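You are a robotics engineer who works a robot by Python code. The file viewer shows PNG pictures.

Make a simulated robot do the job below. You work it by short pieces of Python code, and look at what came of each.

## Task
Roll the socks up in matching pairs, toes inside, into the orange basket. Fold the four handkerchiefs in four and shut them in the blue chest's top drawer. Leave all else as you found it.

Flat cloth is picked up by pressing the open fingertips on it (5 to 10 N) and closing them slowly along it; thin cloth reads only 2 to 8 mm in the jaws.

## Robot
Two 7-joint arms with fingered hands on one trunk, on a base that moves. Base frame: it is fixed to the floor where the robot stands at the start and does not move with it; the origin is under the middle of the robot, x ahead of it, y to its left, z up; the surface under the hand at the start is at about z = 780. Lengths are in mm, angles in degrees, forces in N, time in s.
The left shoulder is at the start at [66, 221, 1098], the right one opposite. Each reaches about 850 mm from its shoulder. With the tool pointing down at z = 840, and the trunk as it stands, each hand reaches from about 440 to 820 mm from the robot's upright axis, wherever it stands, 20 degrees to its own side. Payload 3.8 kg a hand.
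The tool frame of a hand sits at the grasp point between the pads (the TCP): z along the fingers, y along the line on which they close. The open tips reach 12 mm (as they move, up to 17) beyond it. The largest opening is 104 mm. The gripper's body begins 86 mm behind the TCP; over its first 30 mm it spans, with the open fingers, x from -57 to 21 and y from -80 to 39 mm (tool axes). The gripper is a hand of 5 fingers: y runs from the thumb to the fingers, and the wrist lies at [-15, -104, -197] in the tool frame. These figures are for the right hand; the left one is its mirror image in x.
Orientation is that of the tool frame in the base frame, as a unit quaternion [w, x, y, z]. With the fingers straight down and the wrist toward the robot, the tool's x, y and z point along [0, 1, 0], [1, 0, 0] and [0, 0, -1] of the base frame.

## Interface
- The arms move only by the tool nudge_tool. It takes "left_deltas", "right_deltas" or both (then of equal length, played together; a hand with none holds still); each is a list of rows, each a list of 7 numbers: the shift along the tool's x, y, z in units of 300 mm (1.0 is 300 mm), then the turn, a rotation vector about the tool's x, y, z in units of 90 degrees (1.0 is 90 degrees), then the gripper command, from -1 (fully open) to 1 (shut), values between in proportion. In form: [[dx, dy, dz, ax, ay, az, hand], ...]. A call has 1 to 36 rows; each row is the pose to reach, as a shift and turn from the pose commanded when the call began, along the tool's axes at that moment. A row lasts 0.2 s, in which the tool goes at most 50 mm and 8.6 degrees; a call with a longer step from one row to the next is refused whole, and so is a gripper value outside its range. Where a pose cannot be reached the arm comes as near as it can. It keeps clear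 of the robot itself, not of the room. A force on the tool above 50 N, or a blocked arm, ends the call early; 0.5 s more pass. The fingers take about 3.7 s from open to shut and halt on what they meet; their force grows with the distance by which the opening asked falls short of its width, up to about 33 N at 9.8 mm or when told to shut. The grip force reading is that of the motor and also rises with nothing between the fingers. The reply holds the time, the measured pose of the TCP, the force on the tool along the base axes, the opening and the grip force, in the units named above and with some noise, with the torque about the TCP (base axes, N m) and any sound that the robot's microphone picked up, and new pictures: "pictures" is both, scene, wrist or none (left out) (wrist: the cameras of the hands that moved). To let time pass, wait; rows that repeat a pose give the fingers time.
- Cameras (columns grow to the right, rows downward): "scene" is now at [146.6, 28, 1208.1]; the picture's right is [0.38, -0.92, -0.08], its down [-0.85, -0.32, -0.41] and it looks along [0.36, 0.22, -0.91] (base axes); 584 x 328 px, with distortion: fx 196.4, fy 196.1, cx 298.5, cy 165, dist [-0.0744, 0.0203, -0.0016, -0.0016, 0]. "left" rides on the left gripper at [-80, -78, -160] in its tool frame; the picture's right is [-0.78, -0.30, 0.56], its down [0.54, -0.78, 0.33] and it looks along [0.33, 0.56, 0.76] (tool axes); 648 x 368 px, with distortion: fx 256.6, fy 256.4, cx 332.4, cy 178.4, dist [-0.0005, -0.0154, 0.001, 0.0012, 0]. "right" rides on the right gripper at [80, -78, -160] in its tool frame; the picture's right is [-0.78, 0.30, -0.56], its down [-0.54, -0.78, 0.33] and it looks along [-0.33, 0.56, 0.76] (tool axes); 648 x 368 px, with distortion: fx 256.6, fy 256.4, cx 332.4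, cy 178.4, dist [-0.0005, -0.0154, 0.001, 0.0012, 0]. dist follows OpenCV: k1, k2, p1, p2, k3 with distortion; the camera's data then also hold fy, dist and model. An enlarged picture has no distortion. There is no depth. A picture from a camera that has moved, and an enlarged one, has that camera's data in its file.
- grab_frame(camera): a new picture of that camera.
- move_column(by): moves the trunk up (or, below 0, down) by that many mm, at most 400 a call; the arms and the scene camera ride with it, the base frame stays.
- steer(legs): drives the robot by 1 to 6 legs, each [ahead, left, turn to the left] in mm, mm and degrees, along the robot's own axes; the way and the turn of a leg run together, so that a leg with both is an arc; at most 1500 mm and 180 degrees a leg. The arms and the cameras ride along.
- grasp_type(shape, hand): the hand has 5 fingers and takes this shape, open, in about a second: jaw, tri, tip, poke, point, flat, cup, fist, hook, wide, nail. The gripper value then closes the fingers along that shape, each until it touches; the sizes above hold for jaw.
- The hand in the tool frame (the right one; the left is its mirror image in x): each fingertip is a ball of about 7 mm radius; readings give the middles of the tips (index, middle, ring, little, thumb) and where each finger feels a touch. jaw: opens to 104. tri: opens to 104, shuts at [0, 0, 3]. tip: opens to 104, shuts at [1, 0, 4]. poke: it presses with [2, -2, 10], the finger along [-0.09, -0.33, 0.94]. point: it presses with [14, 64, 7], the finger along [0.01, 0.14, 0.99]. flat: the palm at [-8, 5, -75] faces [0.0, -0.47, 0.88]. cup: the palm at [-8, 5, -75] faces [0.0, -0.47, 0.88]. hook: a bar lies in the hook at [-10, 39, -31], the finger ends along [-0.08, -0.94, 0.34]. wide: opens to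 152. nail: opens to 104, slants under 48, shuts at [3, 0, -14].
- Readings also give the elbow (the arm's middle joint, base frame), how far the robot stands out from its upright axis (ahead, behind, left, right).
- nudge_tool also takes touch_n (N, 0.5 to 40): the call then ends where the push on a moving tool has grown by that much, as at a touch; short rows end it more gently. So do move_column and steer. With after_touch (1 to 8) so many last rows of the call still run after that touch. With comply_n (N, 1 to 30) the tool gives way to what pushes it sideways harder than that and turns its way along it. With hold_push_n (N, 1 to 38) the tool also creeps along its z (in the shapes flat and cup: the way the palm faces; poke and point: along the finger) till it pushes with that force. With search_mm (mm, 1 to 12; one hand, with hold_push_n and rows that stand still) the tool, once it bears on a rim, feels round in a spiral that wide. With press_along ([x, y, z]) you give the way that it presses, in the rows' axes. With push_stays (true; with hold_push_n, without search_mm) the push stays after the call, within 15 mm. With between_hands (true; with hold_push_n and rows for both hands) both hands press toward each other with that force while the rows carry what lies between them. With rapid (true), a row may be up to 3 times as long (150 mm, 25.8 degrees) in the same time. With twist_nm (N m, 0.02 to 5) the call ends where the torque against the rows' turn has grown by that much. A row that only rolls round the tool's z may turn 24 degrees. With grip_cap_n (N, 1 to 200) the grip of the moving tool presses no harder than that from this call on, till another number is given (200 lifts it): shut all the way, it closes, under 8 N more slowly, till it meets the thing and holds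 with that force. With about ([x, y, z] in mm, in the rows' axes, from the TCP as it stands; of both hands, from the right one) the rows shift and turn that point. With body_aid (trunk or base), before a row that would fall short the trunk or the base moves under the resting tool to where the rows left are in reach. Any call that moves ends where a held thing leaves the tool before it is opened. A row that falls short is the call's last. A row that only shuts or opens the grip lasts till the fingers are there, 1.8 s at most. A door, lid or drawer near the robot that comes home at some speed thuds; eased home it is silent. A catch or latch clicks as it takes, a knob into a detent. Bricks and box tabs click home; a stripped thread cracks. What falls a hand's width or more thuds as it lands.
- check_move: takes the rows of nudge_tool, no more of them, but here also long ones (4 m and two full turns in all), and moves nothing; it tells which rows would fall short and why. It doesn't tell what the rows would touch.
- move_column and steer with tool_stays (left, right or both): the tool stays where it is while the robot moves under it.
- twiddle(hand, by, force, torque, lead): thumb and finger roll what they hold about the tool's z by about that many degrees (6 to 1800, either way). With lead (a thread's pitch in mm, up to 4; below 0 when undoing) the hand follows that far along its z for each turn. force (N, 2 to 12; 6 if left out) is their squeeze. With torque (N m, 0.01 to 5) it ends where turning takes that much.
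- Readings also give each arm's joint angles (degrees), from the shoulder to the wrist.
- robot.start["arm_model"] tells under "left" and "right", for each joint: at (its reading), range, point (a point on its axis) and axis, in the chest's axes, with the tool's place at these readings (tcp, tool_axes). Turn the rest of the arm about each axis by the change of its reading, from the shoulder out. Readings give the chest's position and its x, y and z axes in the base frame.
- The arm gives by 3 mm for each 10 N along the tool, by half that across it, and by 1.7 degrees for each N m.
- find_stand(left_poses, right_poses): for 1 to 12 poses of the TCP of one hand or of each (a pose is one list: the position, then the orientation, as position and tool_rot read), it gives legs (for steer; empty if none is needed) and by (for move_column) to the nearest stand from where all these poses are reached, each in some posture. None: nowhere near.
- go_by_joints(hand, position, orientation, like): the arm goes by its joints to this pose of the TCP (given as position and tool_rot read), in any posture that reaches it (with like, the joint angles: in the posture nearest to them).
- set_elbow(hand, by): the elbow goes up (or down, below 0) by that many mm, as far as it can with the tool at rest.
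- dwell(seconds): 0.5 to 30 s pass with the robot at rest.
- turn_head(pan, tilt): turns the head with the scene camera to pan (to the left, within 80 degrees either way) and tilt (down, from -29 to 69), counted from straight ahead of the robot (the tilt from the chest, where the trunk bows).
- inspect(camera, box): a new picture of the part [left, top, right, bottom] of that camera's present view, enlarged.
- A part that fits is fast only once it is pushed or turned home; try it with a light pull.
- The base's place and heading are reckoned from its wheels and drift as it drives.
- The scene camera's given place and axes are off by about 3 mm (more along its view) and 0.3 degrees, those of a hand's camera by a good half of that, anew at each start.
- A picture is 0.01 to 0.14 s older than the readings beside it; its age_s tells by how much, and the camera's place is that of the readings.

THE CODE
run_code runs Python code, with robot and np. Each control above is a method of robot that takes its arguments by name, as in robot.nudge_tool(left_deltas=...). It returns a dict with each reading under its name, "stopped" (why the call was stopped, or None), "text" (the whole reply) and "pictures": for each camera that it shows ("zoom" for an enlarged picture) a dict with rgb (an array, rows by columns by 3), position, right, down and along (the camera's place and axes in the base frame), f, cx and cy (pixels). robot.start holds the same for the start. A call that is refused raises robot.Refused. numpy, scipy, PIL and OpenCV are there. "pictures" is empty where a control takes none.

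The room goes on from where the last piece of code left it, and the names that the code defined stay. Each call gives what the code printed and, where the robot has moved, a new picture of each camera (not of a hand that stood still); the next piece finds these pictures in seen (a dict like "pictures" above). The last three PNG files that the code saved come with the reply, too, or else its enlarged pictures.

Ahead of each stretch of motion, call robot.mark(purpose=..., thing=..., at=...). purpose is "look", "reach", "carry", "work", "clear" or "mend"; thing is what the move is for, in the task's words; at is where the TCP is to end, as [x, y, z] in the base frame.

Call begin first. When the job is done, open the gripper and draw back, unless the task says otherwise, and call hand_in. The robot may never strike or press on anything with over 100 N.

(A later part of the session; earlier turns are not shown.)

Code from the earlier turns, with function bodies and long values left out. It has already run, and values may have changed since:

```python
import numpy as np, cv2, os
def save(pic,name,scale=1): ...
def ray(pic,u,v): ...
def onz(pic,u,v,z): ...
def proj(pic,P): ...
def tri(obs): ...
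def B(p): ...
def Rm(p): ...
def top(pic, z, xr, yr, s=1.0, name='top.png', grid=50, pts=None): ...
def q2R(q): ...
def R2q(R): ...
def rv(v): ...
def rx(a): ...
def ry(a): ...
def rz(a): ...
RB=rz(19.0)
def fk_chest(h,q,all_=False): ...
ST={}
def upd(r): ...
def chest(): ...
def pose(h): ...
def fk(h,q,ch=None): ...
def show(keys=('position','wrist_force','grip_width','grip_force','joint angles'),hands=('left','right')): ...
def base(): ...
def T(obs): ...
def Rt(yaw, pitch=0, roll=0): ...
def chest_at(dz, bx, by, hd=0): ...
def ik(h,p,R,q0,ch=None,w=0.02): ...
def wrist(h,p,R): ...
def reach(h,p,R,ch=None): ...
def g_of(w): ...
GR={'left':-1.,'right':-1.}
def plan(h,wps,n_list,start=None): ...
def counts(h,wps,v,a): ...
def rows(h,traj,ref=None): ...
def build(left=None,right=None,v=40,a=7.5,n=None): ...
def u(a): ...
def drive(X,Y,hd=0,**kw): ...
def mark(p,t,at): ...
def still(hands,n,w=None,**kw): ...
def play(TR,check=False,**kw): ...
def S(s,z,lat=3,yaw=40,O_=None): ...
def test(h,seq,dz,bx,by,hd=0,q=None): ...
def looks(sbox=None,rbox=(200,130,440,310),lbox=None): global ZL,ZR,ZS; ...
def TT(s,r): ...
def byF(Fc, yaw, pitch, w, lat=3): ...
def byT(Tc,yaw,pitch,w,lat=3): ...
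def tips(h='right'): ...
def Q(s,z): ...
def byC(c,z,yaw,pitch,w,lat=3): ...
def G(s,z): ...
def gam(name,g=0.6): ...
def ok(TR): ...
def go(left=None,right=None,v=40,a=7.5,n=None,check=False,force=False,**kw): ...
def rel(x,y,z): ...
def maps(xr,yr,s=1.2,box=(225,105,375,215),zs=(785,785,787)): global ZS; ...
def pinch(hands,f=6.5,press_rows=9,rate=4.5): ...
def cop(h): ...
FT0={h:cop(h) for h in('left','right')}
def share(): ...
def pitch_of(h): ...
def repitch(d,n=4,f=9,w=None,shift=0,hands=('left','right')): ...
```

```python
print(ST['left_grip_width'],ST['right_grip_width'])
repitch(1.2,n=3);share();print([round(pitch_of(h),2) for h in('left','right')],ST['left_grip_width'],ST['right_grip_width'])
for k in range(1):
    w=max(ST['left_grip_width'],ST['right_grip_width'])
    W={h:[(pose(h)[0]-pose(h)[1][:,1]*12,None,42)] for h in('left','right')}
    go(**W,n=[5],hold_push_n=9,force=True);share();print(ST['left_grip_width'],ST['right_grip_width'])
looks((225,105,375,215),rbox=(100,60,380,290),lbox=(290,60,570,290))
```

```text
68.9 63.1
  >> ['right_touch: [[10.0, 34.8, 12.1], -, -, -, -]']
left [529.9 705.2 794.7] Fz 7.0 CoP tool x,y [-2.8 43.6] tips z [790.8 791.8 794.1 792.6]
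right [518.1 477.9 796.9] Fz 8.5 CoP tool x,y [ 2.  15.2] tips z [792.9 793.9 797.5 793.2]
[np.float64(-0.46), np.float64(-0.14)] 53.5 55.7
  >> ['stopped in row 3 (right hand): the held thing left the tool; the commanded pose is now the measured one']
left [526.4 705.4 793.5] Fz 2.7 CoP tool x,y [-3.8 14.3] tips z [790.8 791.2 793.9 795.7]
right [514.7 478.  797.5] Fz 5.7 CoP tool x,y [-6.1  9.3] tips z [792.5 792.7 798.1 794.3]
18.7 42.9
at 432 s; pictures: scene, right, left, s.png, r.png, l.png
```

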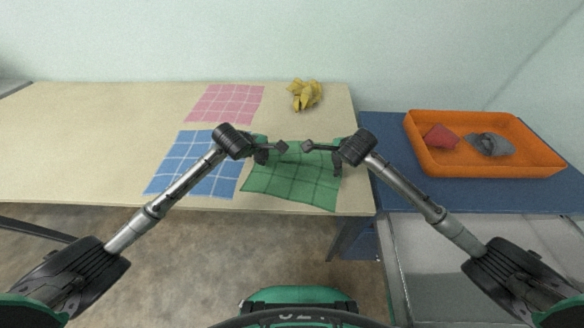

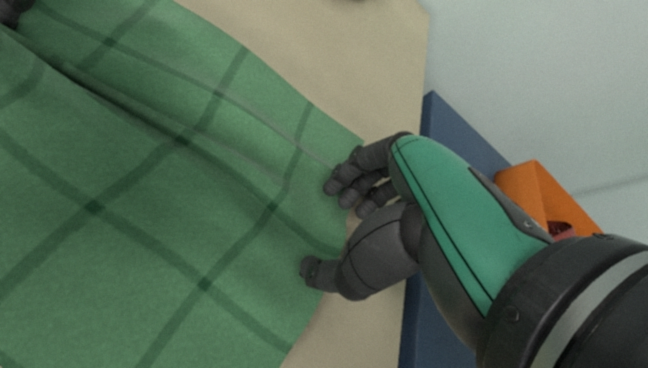

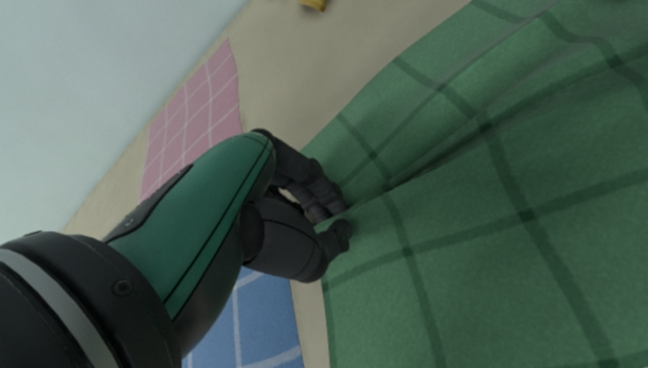

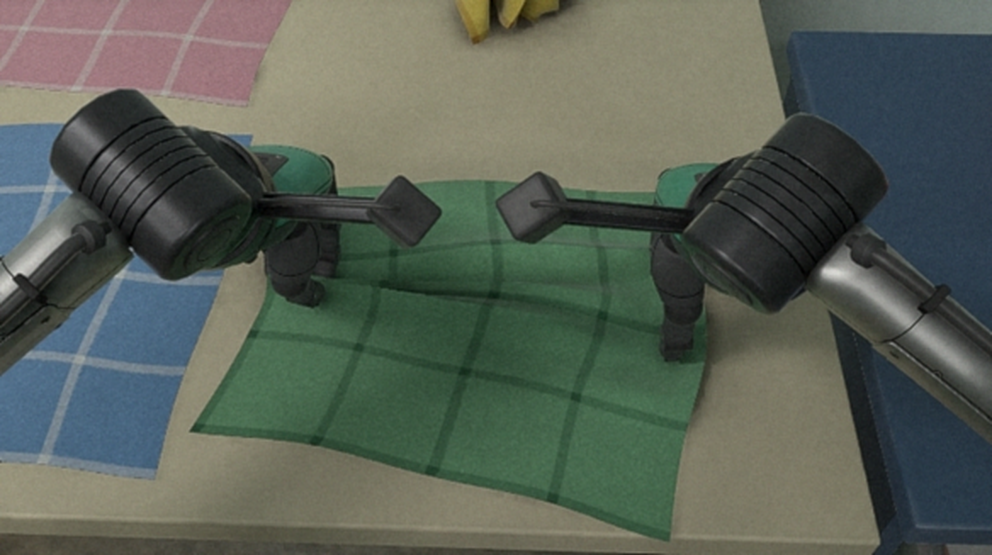

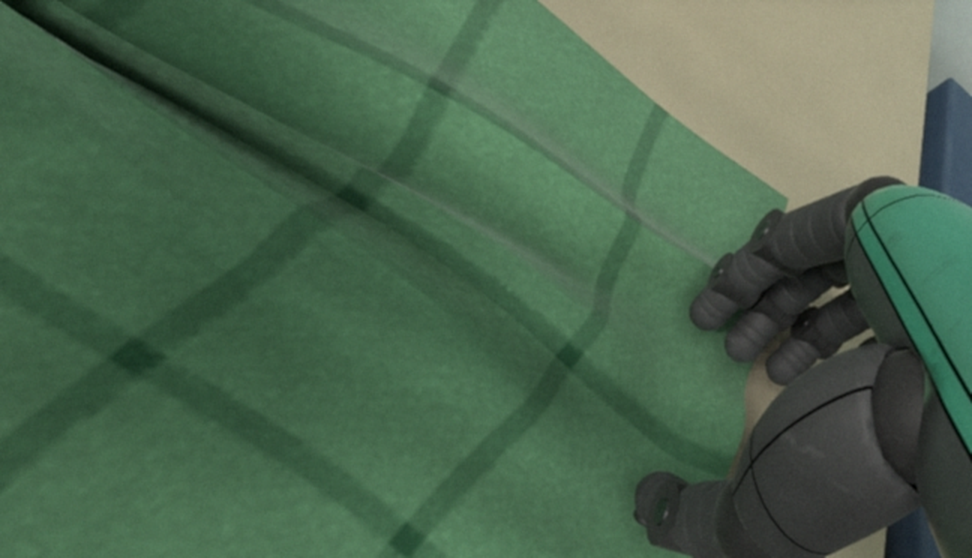

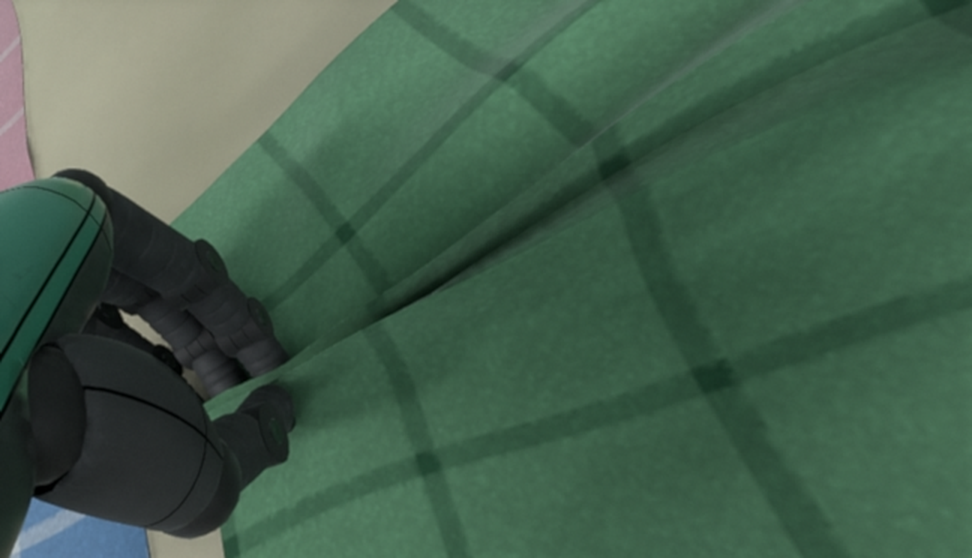

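```python
print(ST['left_fingertips'],ST['right_fingertips'],ST['left_grip_force'],ST['right_grip_force'])
maps((350,700),(400,780))
r=robot.inspect(camera='right',box=[280,235,350,305]);save(r['pictures']['zoom'],'r.png',1.5);gam('r.png',0.7)
r=robot.inspect(camera='left',box=[560,0,648,70]);
r=robot.inspect(camera='scene',box=[325,155,355,185]);save(r['pictures']['zoom'],'s.png',1.5);gam('s.png',0.7)
```

```text
[[-6.5, 10.5, 2.7], [10.9, 12.7, 2.3], [26.9, 12.5, -0.5], [43.3, 14.6, -12.4], [-1.7, -3.9, -2.2]] [[5.7, 31.8, 5.1], [-11.6, 30.4, 5.0], [-26.2, 28.7, -0.4], [-43.3, 29.7, -11.5], [-0.1, -29.4, 3.0]] 15.2 0.1
at 432 s; pictures: a.png, r.png, s.png
```

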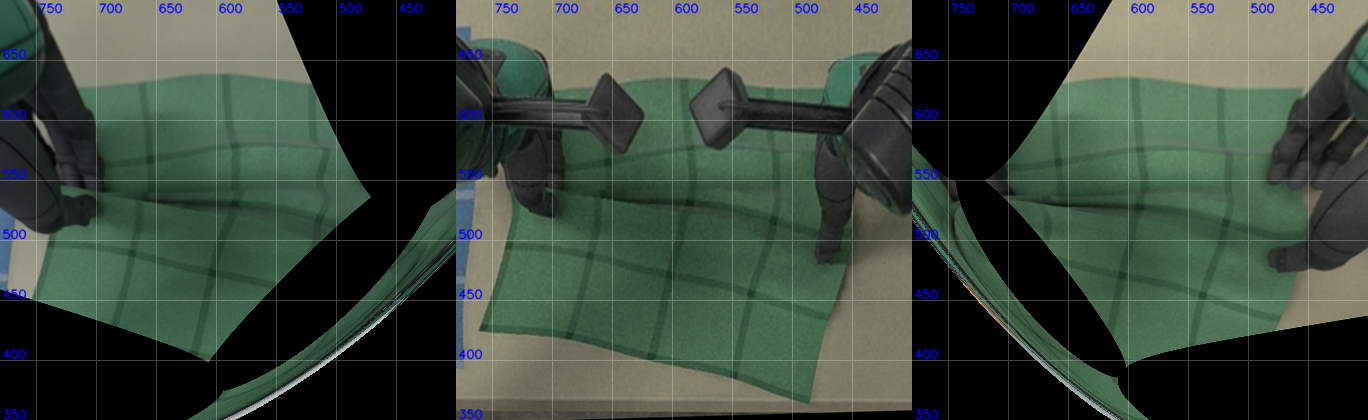

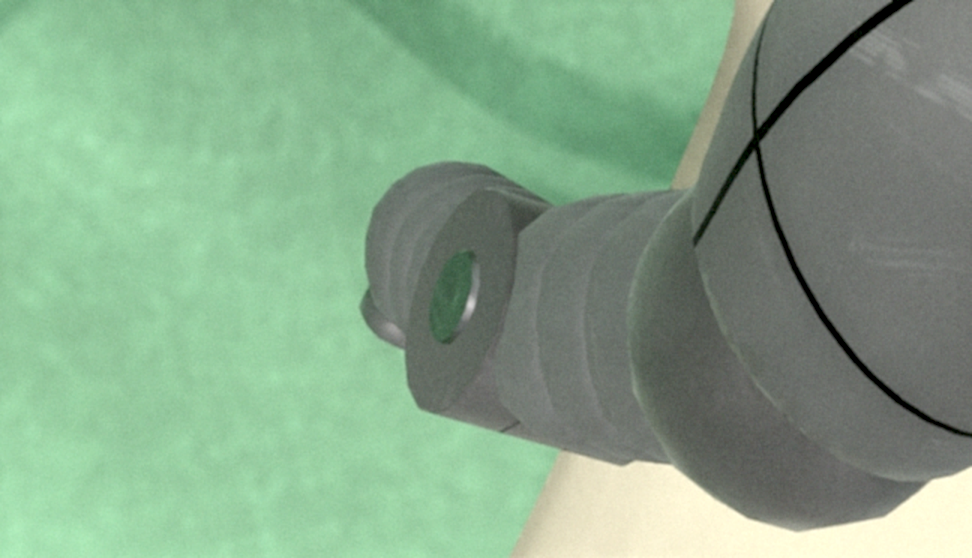

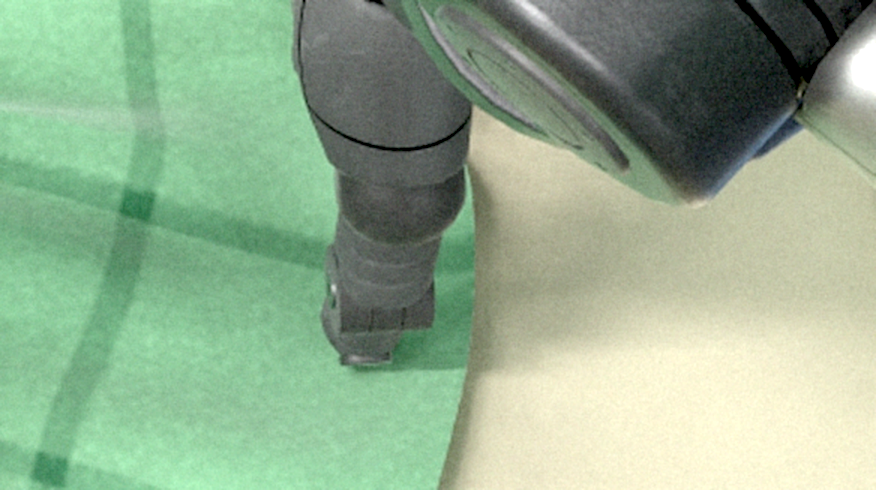

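```python
pl,Rl=pose('left')
GR['left']=g_of(18);GR['right']=g_of(43)
go(left=[(pl,None,0),(pl,None,0),(pl,None,0)],right=[([513,480,815],Rt(-6,-1),50),([502,484,815],Rt(-6,-1.2),68),([502,484,803],Rt(-6,-1.2),68)],n=[2,4,2],force=True);show()
FT0['right']=cop('right')
still(['right'],8,hold_push_n=14);share();print(pitch_of('right'),ST['right_grip_width'])
```

```text
t 434.5 stopped None base [  6.9 574.5   1.6] chest [  13.8  574.5 1162.3] tilt 7.4 travel [-234.0, 222.0]
left [527.2 705.1 795.8] z [0.01, -0.01, -1.0] y [1.0, -0.07, 0.01] F [-0.5 -0.5  7.4] w 3.5 gf 33.3 q [32.2, 31.1, -39.8, 107.4, 17.5, -75.2, 39.0]
right [501.9 483.4 799.6] z [0.01, -0.0, -1.0] y [0.99, -0.11, 0.02] F [0.2 0.8 0.4] w 67.8 gf 0.1 q [30.0, 28.2, -43.3, 113.1, 5.7, -86.4, 54.6]
left [526.7 705.2 796. ] Fz 5.9 CoP tool x,y [-7.5  8.5] tips z [792.3 791.9 794.4 796.5]
right [502.4 484.  797. ] Fz 14.2 CoP tool x,y [ -1.6 -18.4] tips z [793.3 792.7 797.6 793.8]
-0.876275884734724 67.9
at 436 s; pictures: scene, right, left
```

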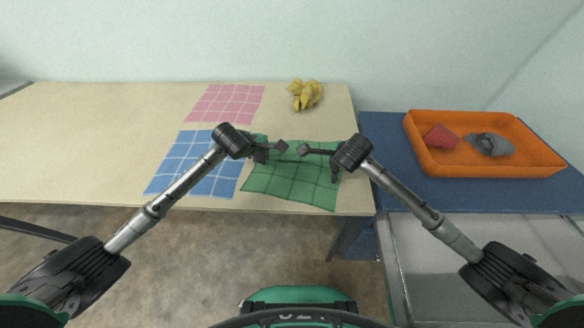

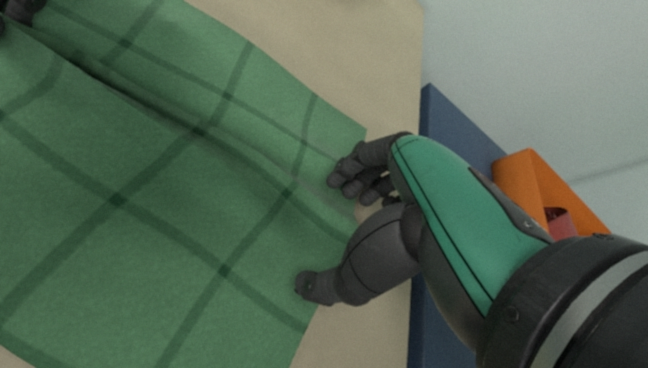

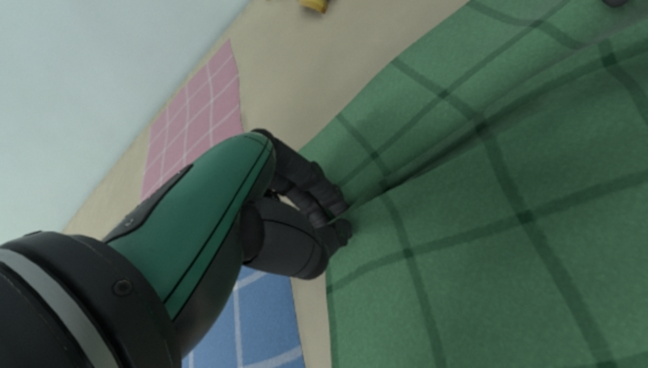

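```python
def shut(hands,f=14,n=3):
    for k in range(4):
        TR={h:[(pose(h)[0],pose(h)[1],1.0)]*n for h in hands}
        r=play(TR,hold_push_n=f)
        print('  shut',[(h,ST[h+'_grip_width'],ST[h+'_grip_force'],ST[h+'_wrist_force'][2],pose(h)[0][2].round(1)) for h in hands],ST['time_s'])
        if not r['stopped'] and all(ST[h+'_grip_width']<14 for h in hands): break
shut(['right']);print(ST['right_fingertips'])
pl,Rl=pose('left');pr,Rr=pose('right')
go(left=[(pl+[-10,0,35],None,None)],right=[(pr+[0,-1,35],None,None)],v=10);show()
looks((225,105,375,215),rbox=(100,60,380,290),lbox=(290,60,570,290))
```

```text
shut [('right', 0.0, 33.4, 13.1, np.float64(795.8))] 440.3
[[6.2, -2.8, 1.7], [-11.0, -2.1, 1.4], [-27.3, -0.7, 0.1], [-41.9, 38.3, -10.9], [-0.3, -15.3, 2.0]]
t 441.7 stopped None base [  6.9 574.5   1.6] chest [  14.5  574.6 1162.1] tilt 7.5 travel [-234.0, 222.0]
left [516.1 705.  827.4] z [0.0, -0.0, -1.0] y [1.0, -0.07, 0.0] F [-0.2 -0.7  0.2] w 0.0 gf 33.1 q [33.1, 32.0, -38.3, 112.7, 19.2, -80.8, 39.3]
right [502.6 482.3 823.4] z [0.01, -0.0, -1.0] y [0.99, -0.11, 0.02] F [0.1 0.8 0.2] w 0.0 gf 33.2 q [31.3, 27.8, -41.7, 115.4, 7.1, -89.9, 53.3]
at 442 s; pictures: scene, right, left, s.png, r.png, l.png
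```

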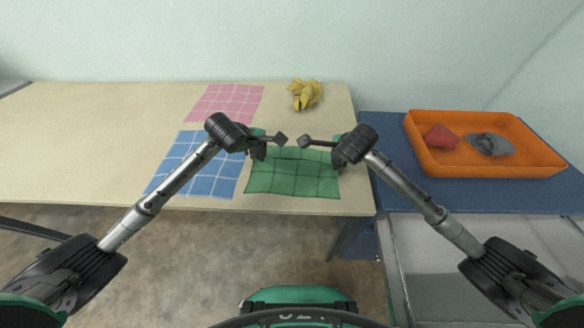

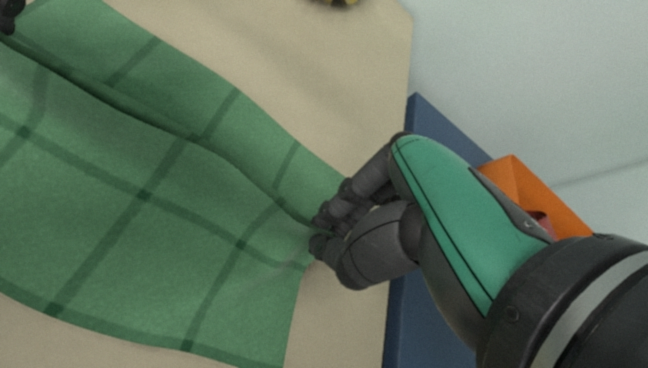

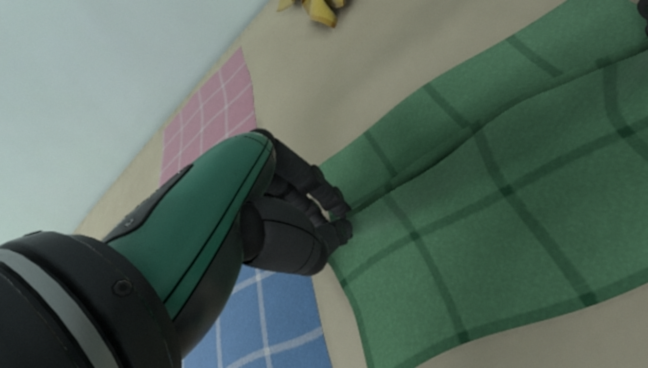

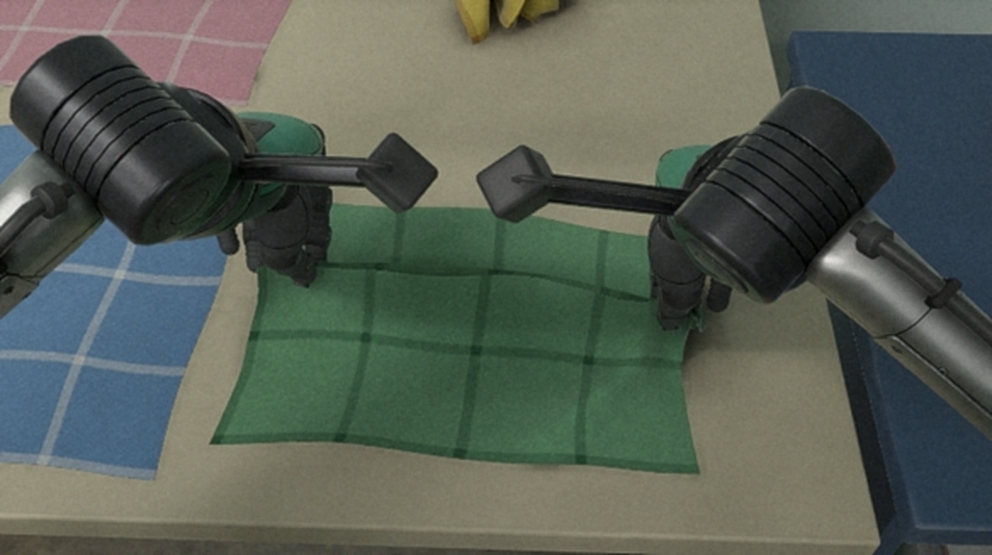

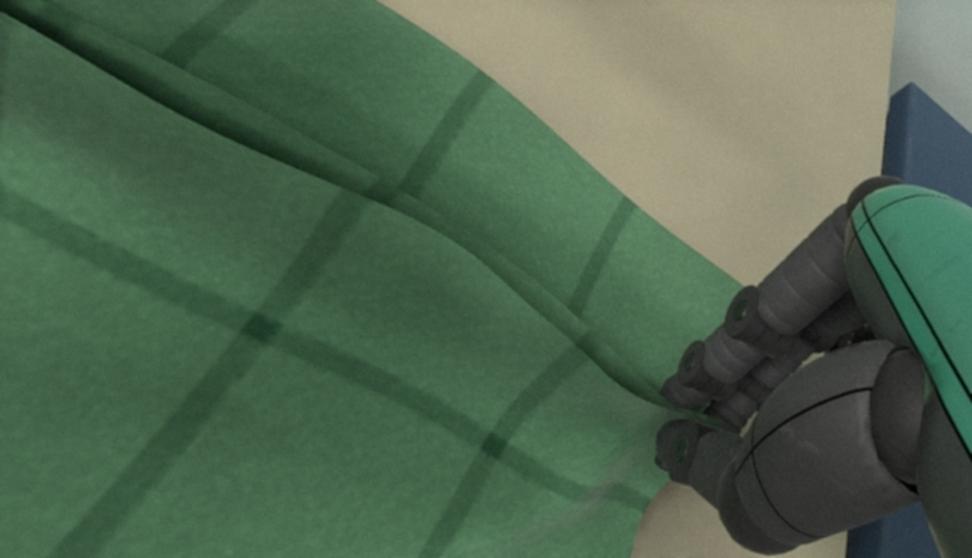

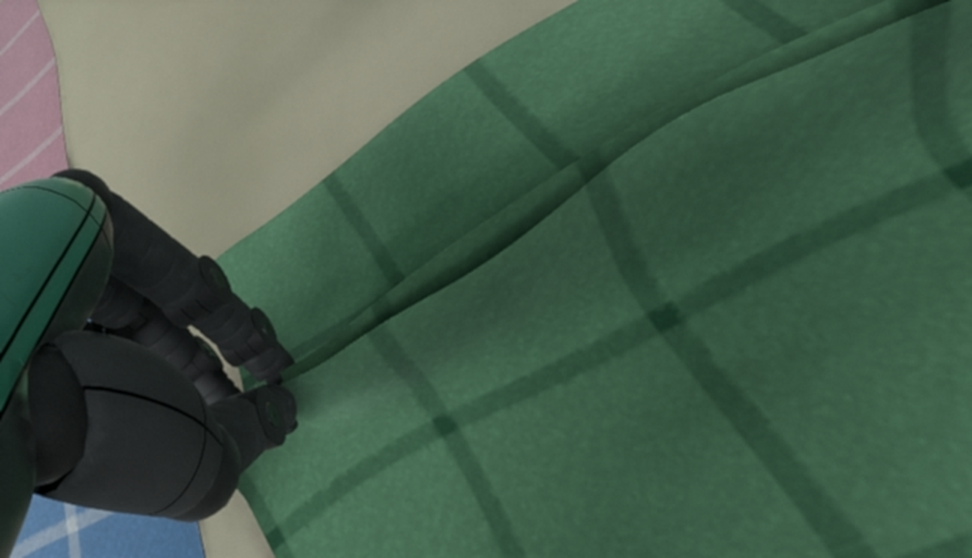

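```python
go(left=[([524,705,799],Rt(-4,-1),0)],right=[([512,482,801],Rt(-4,-1),0)],v=10)
still(['left','right'],4,hold_push_n=9)
still(['left','right'],14,w=76,hold_push_n=9);show()
go(left=[([524,705,816],Rt(-4,-1.3),70),([524,705,820],Rt(-4,-1.3),40)],right=[([512,482,818],Rt(-4,-1.3),70),([512,482,822],Rt(-4,-1.3),40)],n=[2,5]);show()
maps((350,700),(400,780))
```

```text
t 449.0 stopped None base [  6.9 574.5   1.6] chest [  13.2  574.6 1162.3] tilt 7.4 travel [-234.0, 222.0]
left [525.1 704.9 794.6] z [0.02, -0.0, -1.0] y [1.0, -0.07, 0.02] F [ 1.9 -0.9  9.6] w 79.1 gf 1.9 q [31.2, 31.1, -39.6, 108.1, 16.1, -74.6, 39.3]
right [511.8 482.2 796.3] z [0.02, 0.0, -1.0] y [1.0, -0.07, 0.02] F [-1.   0.8  8.1] w 76.6 gf 7.3 q [30.2, 28.0, -42.2, 111.1, 7.2, -83.4, 51.7]
  >> ['stopped in row 2 (right hand): the held thing left the tool; the commanded pose is now the measured one']
t 449.8 stopped stopped in row 2 (right hand): the held thing left the tool; the commanded pose is now the measured one base [  6.9 574.5   1.6] chest [  14.2  574.4 1162. ] tilt 7.4 travel [-235.0, 222.0]
left [522.6 705.3 810.1] z [0.02, -0.0, -1.0] y [1.0, -0.07, 0.02] F [-0.1 -0.6  0.5] w 63.2 gf 0.1 q [31.9, 31.4, -38.8, 110.3, 17.3, -77.3, 39.1]
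right [511.4 482.2 813.8] z [0.02, 0.0, -1.0] y [1.0, -0.07, 0.02] F [0.3 0.8 0.3] w 67.7 gf 0.0 q [31.0, 28.1, -41.3, 113.2, 8.0, -85.9, 51.1]
at 450 s; pictures: scene, right, left, a.png
```

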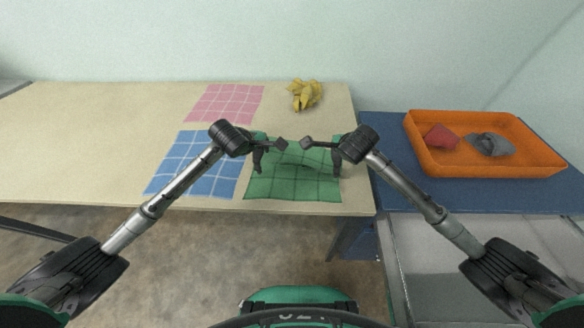

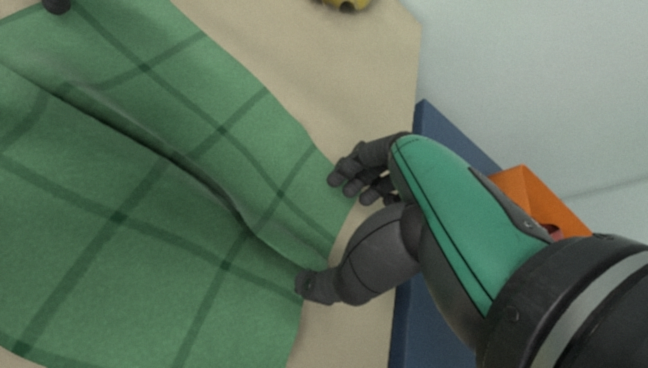

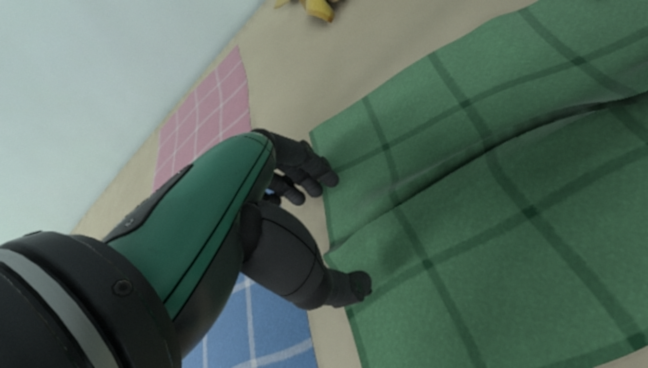

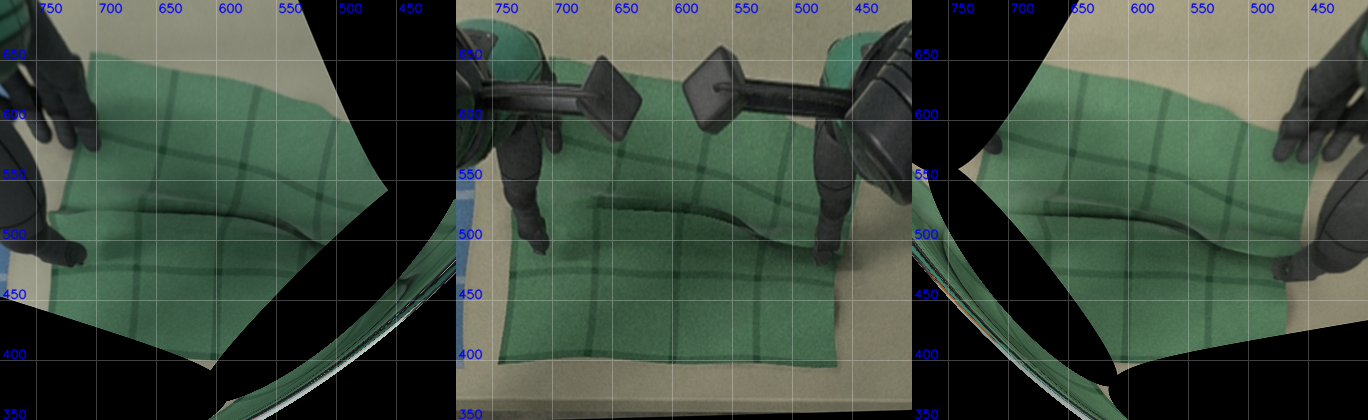

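```python
show()
maps((370,730),(400,800))
```

```text
t 449.8 stopped stopped in row 2 (right hand): the held thing left the tool; the commanded pose is now the measured one base [  6.9 574.5   1.6] chest [  14.2  574.4 1162. ] tilt 7.4 travel [-235.0, 222.0]
left [522.6 705.3 810.1] z [0.02, -0.0, -1.0] y [1.0, -0.07, 0.02] F [-0.1 -0.6  0.5] w 63.2 gf 0.1 q [31.9, 31.4, -38.8, 110.3, 17.3, -77.3, 39.1]
right [511.4 482.2 813.8] z [0.02, 0.0, -1.0] y [1.0, -0.07, 0.02] F [0.3 0.8 0.3] w 67.7 gf 0.0 q [31.0, 28.1, -41.3, 113.2, 8.0, -85.9, 51.1]
at 450 s; pictures: a.png
```

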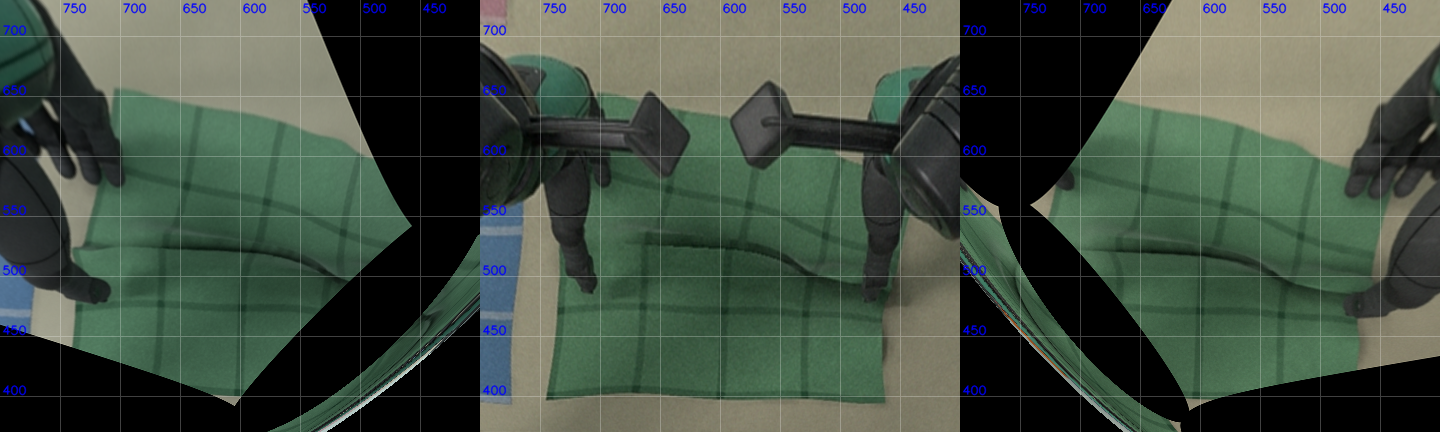

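```python
looks((225,105,375,215),rbox=(200,130,440,310),lbox=(208,130,448,310))
print(tips('right')); print(tips('left'))
print(GR, FT0)
```

```text
[[554.1 484.8 810.7]
 [552.5 468.4 810.8]
 [551.1 452.7 814.3]
 [551.8 437.5 828.1]
 [470.7 485.1 810. ]]
[[562.2 695.8 807.1]
 [564.5 712.6 806.6]
 [564.2 730.1 810.8]
 [568.1 745.2 823.8]
 [482.8 708.2 806.4]]
{'left': 0.23076923076923073, 'right': 0.23076923076923073} {'left': (array([-0. , -0.7,  0.5]), array([0.1, 0. , 0. ])), 'right': (array([0.2, 0.8, 0.4]), array([-0.1,  0.1, -0.1]))}
at 450 s; pictures: s.png, r.png, l.png
```

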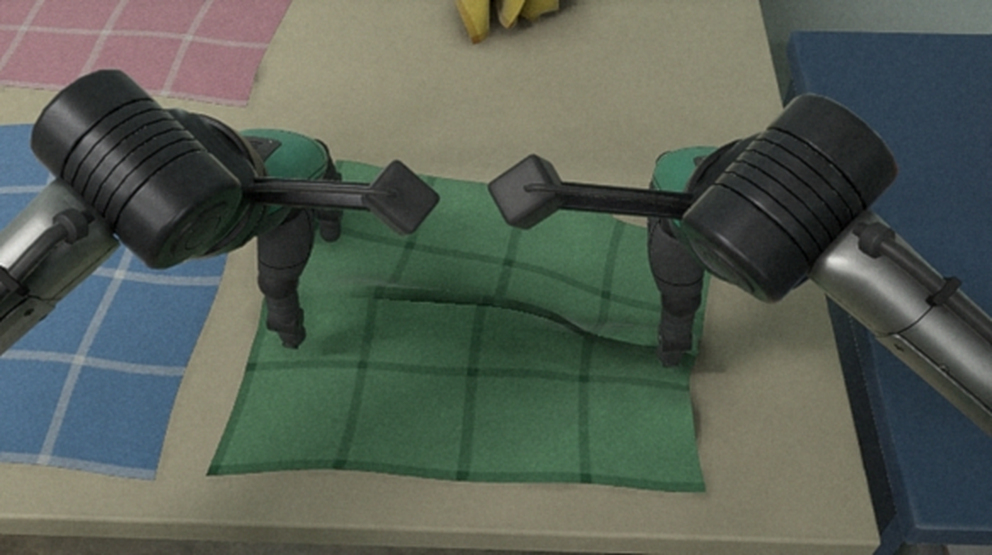

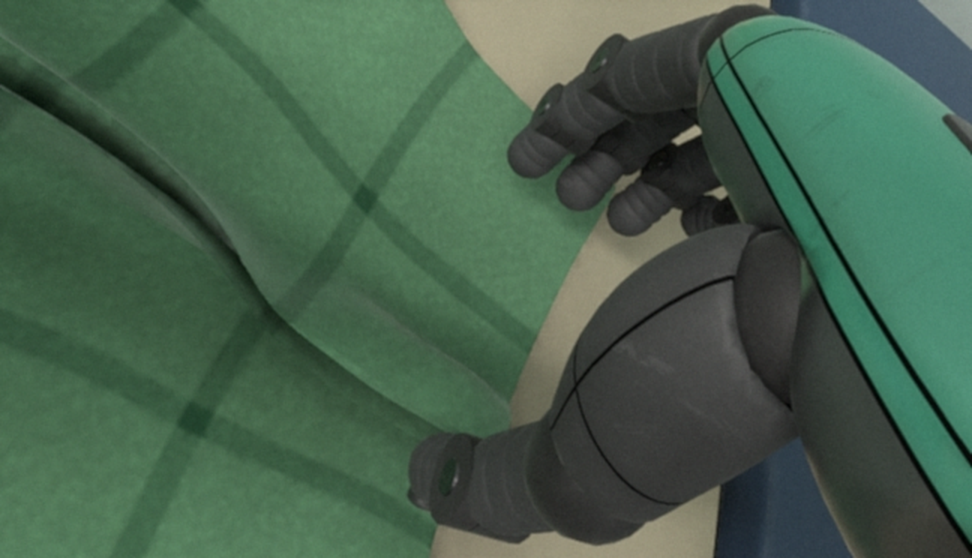

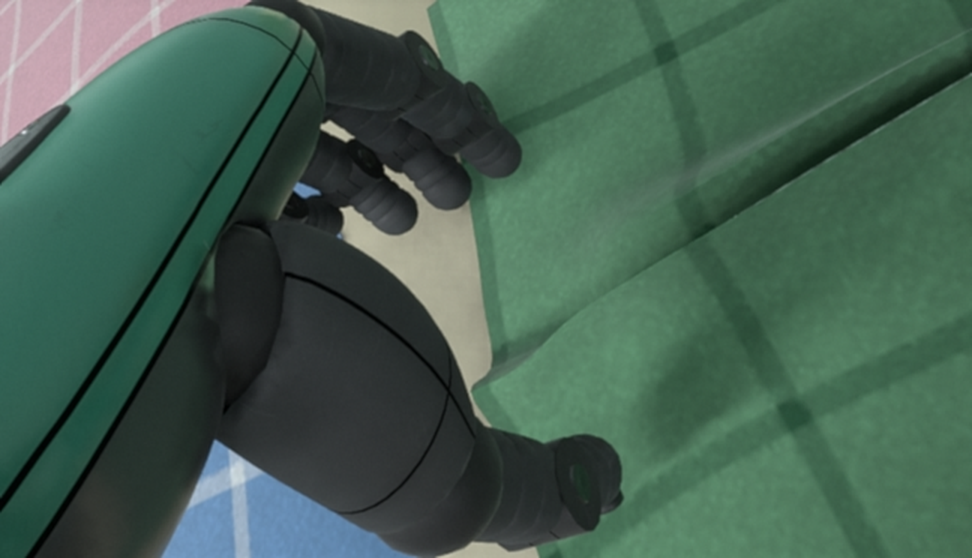

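```python
GR['left']=g_of(63); GR['right']=g_of(67)
mark('mend','green handkerchief: smooth the pleat out',(528,493,797))
R0=Rt(2,-1.2)
r=go(left=[((525,716,806),R0,64)],right=[((494,493,808),R0,38)],n=[7])
print(r['stopped'])
r=go(left=[((525,716,799),R0,64)],right=[((494,493,801),R0,38)],n=[2])
for h in('left','right'): FT0[h]=cop(h)
r=still(['left','right'],5,hold_push_n=4)
show(); share()
print(tips('right'));print(tips('left'))
maps((370,730),(400,800))
```

```text
None
t 454.2 stopped None base [  6.9 574.5   1.6] chest [  13.9  574.4 1162.1] tilt 7.4 travel [-235.0, 222.0]
left [525.3 715.4 794.8] z [0.02, 0.01, -1.0] y [1.0, 0.04, 0.02] F [ 0.4 -0.9  4.9] w 62.8 gf 0.1 q [30.3, 30.2, -38.9, 108.6, 11.8, -77.8, 44.4]
right [494.4 493.2 797.7] z [0.02, 0.0, -1.0] y [1.0, 0.04, 0.02] F [0.4 1.  5.7] w 37.7 gf 0.1 q [28.5, 29.8, -42.9, 114.8, 8.8, -81.6, 48.3]
left [525.3 715.4 794.8] Fz 4.4 CoP tool x,y [  6.  -46.5] tips z [791.6 792.  795.5 790.8]
right [494.4 493.2 797.7] Fz 5.2 CoP tool x,y [ -2.9 -30. ] tips z [794.3 794.  797.  794.1]
[[520.  501.  794.3]
 [520.6 483.4 794. ]
 [521.4 467.3 797. ]
 [524.  451.1 809.8]
 [467.4 491.3 794.1]]
[[564.2 709.9 791.6]
 [563.9 727.5 792. ]
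 [562.5 744.4 795.5]
 [565.8 760.  807.5]
 [485.5 713.9 790.8]]
at 454 s; pictures: scene, right, left, a.png
```

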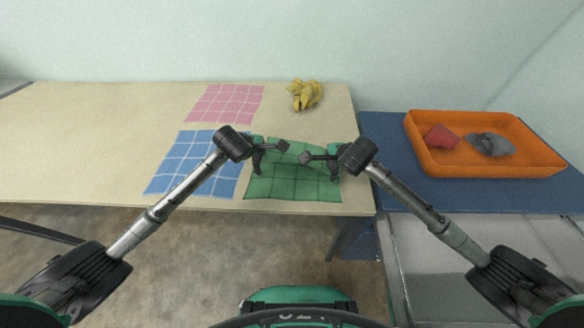

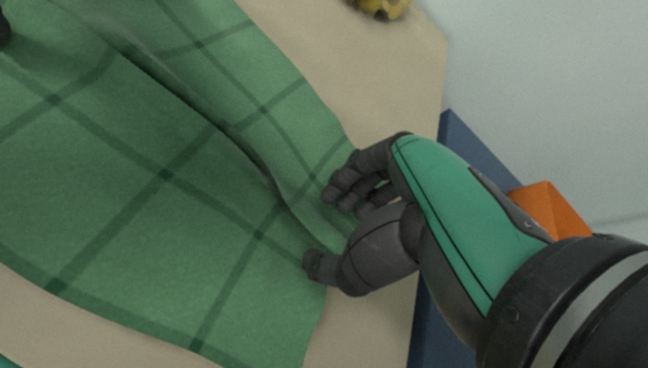

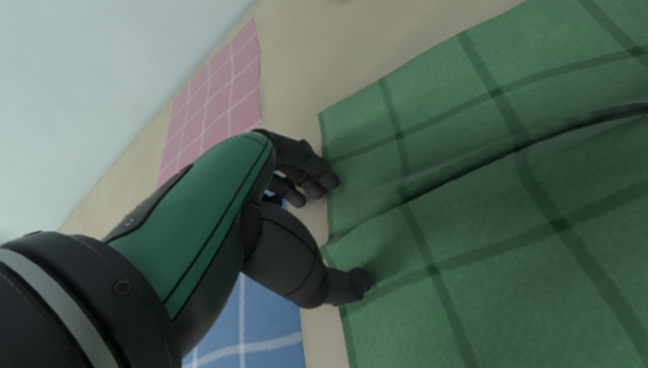

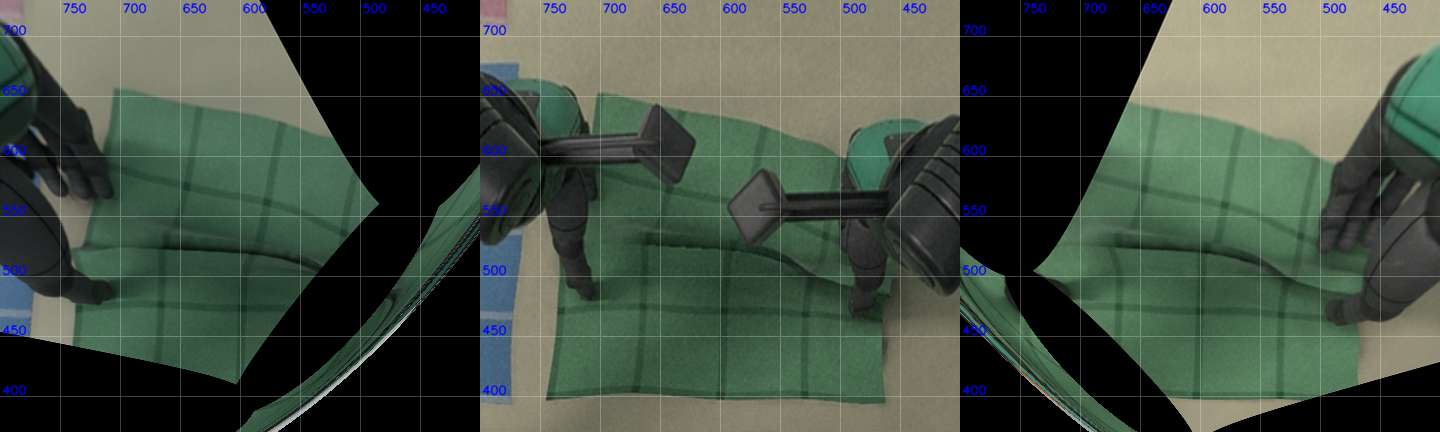

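```python
R0=Rt(2,0.0)
r=go(left=[(None,R0,None)],right=[(None,R0,None)],n=[4],hold_push_n=8)
print(r['stopped'])
show(); share()
```

```text
>> ['left_touch: [-, [8.2, 37.4, 12.1], -, -, -]']
None
t 455.5 stopped None base [  6.9 574.5   1.6] chest [  13.7  574.4 1162.5] tilt 7.4 travel [-235.0, 222.0]
left [525.8 715.  794.3] z [0.01, 0.0, -1.0] y [1.0, 0.03, 0.01] F [-0.7 -1.4  6.3] w 62.5 gf 0.1 q [30.7, 30.0, -38.7, 107.9, 13.2, -77.9, 43.5]
right [494.3 493.3 797.2] z [0.0, 0.01, -1.0] y [1.0, 0.03, 0.0] F [1.1 0.8 6.2] w 38.6 gf 0.1 q [28.9, 29.2, -42.6, 114.1, 9.7, -82.3, 48.1]
left [525.8 715.  794.3] Fz 5.8 CoP tool x,y [ 3.  30.7] tips z [790.5 791.8 794.4 791.2]
right [494.3 493.3 797.2] Fz 5.7 CoP tool x,y [ -2.6 -17.9] tips z [793.4 793.  796.  794.1]
at 455 s; pictures: scene
```

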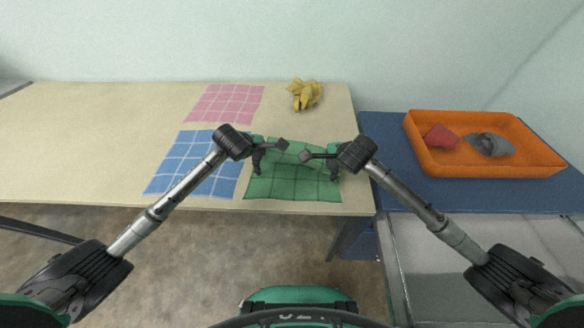

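```python
r=go(left=[((527,715,794.3),Rt(2,-0.4),66),((537,716,794.3),Rt(2,-0.5),86)],right=[((496,493.4,797.2),Rt(2,0.6),42),((527,495,797.2),Rt(2,0.0),104)],n=[2,13],hold_push_n=9)
print(r['stopped'])
show(); share()
print(tips('right'));print(tips('left'))
maps((370,730),(400,800))
```

```text
>> ['left_touch: [-, [7.8, 43.4, 11.4], -, -, -]']
None
t 459.0 stopped None base [  6.9 574.5   1.6] chest [  12.4  574.5 1162.2] tilt 7.3 travel [-235.0, 222.0]
left [535.8 716.  794.7] z [0.01, -0.0, -1.0] y [1.0, 0.03, 0.01] F [-1.8 -1.2  8.3] w 71.5 gf 1.0 q [32.0, 29.2, -38.5, 105.6, 13.8, -77.1, 42.5]
right [526.  494.8 796.8] z [0.01, -0.01, -1.0] y [1.0, 0.04, 0.01] F [-1.6  0.8  7.6] w 97.2 gf 0.1 q [32.8, 26.6, -42.5, 107.4, 10.5, -80.1, 45.3]
left [535.8 716.  794.7] Fz 7.8 CoP tool x,y [-0. 11.] tips z [791.2 791.6 795.7 790.7]
right [526.  494.8 796.8] Fz 7.1 CoP tool x,y [-11.6  60.5] tips z [794.4 792.7 797.3 795.8]
[[584.2 503.3 794.4]
 [584.1 486.1 792.7]
 [586.8 469.6 797.3]
 [581.  454.8 814.3]
 [466.9 492.4 795.8]]
[[577.6 711.5 791.2]
 [578.2 727.9 791.6]
 [573.1 745.2 795.7]
 [571.5 759.2 805.8]
 [493.  714.9 790.7]]
at 459 s; pictures: scene, right, left, a.png
```

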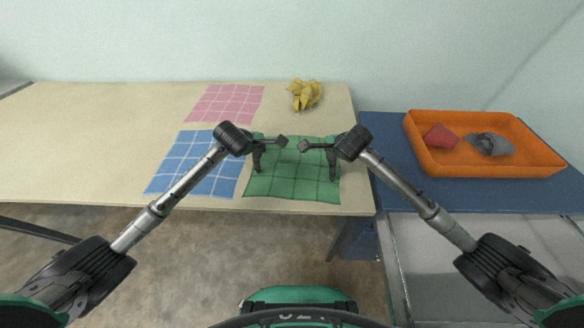

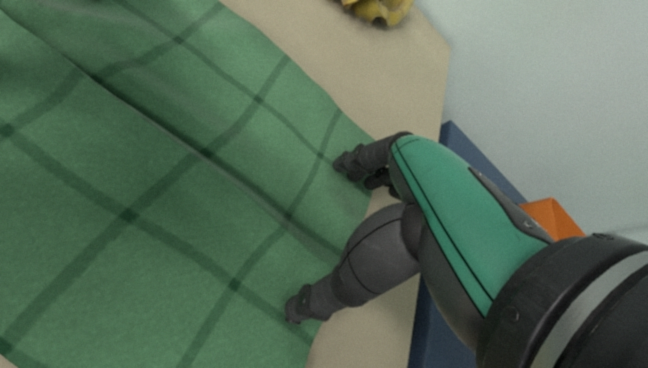

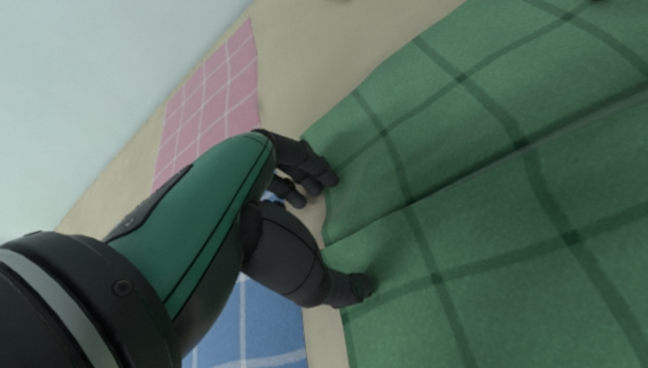

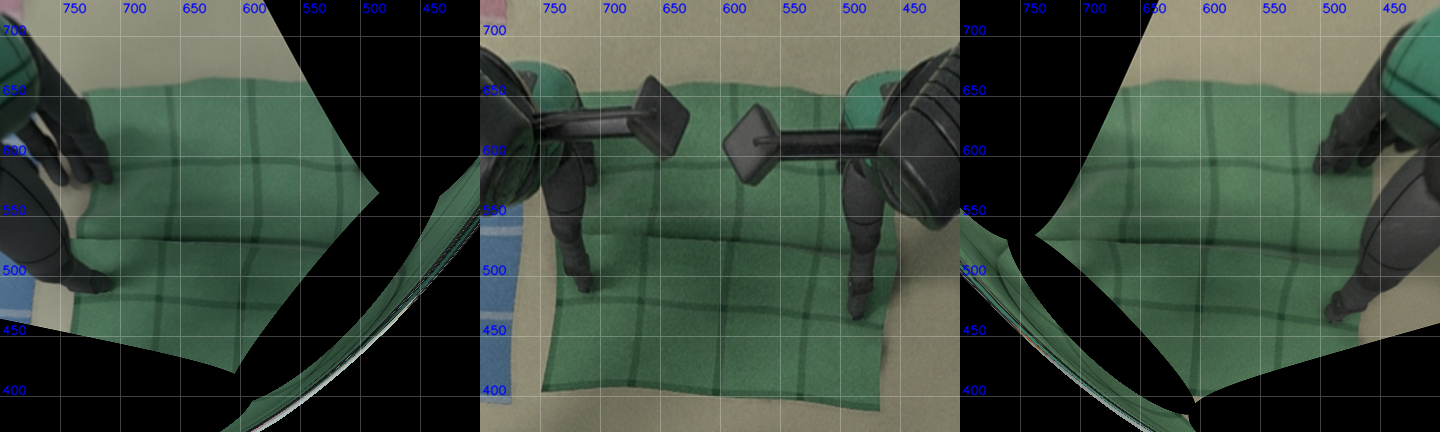

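```python
looks((225,105,375,215),rbox=(150,60,440,310),lbox=(258,90,548,340))
```

```text
at 462 s; pictures: s.png, r.png, l.png
```

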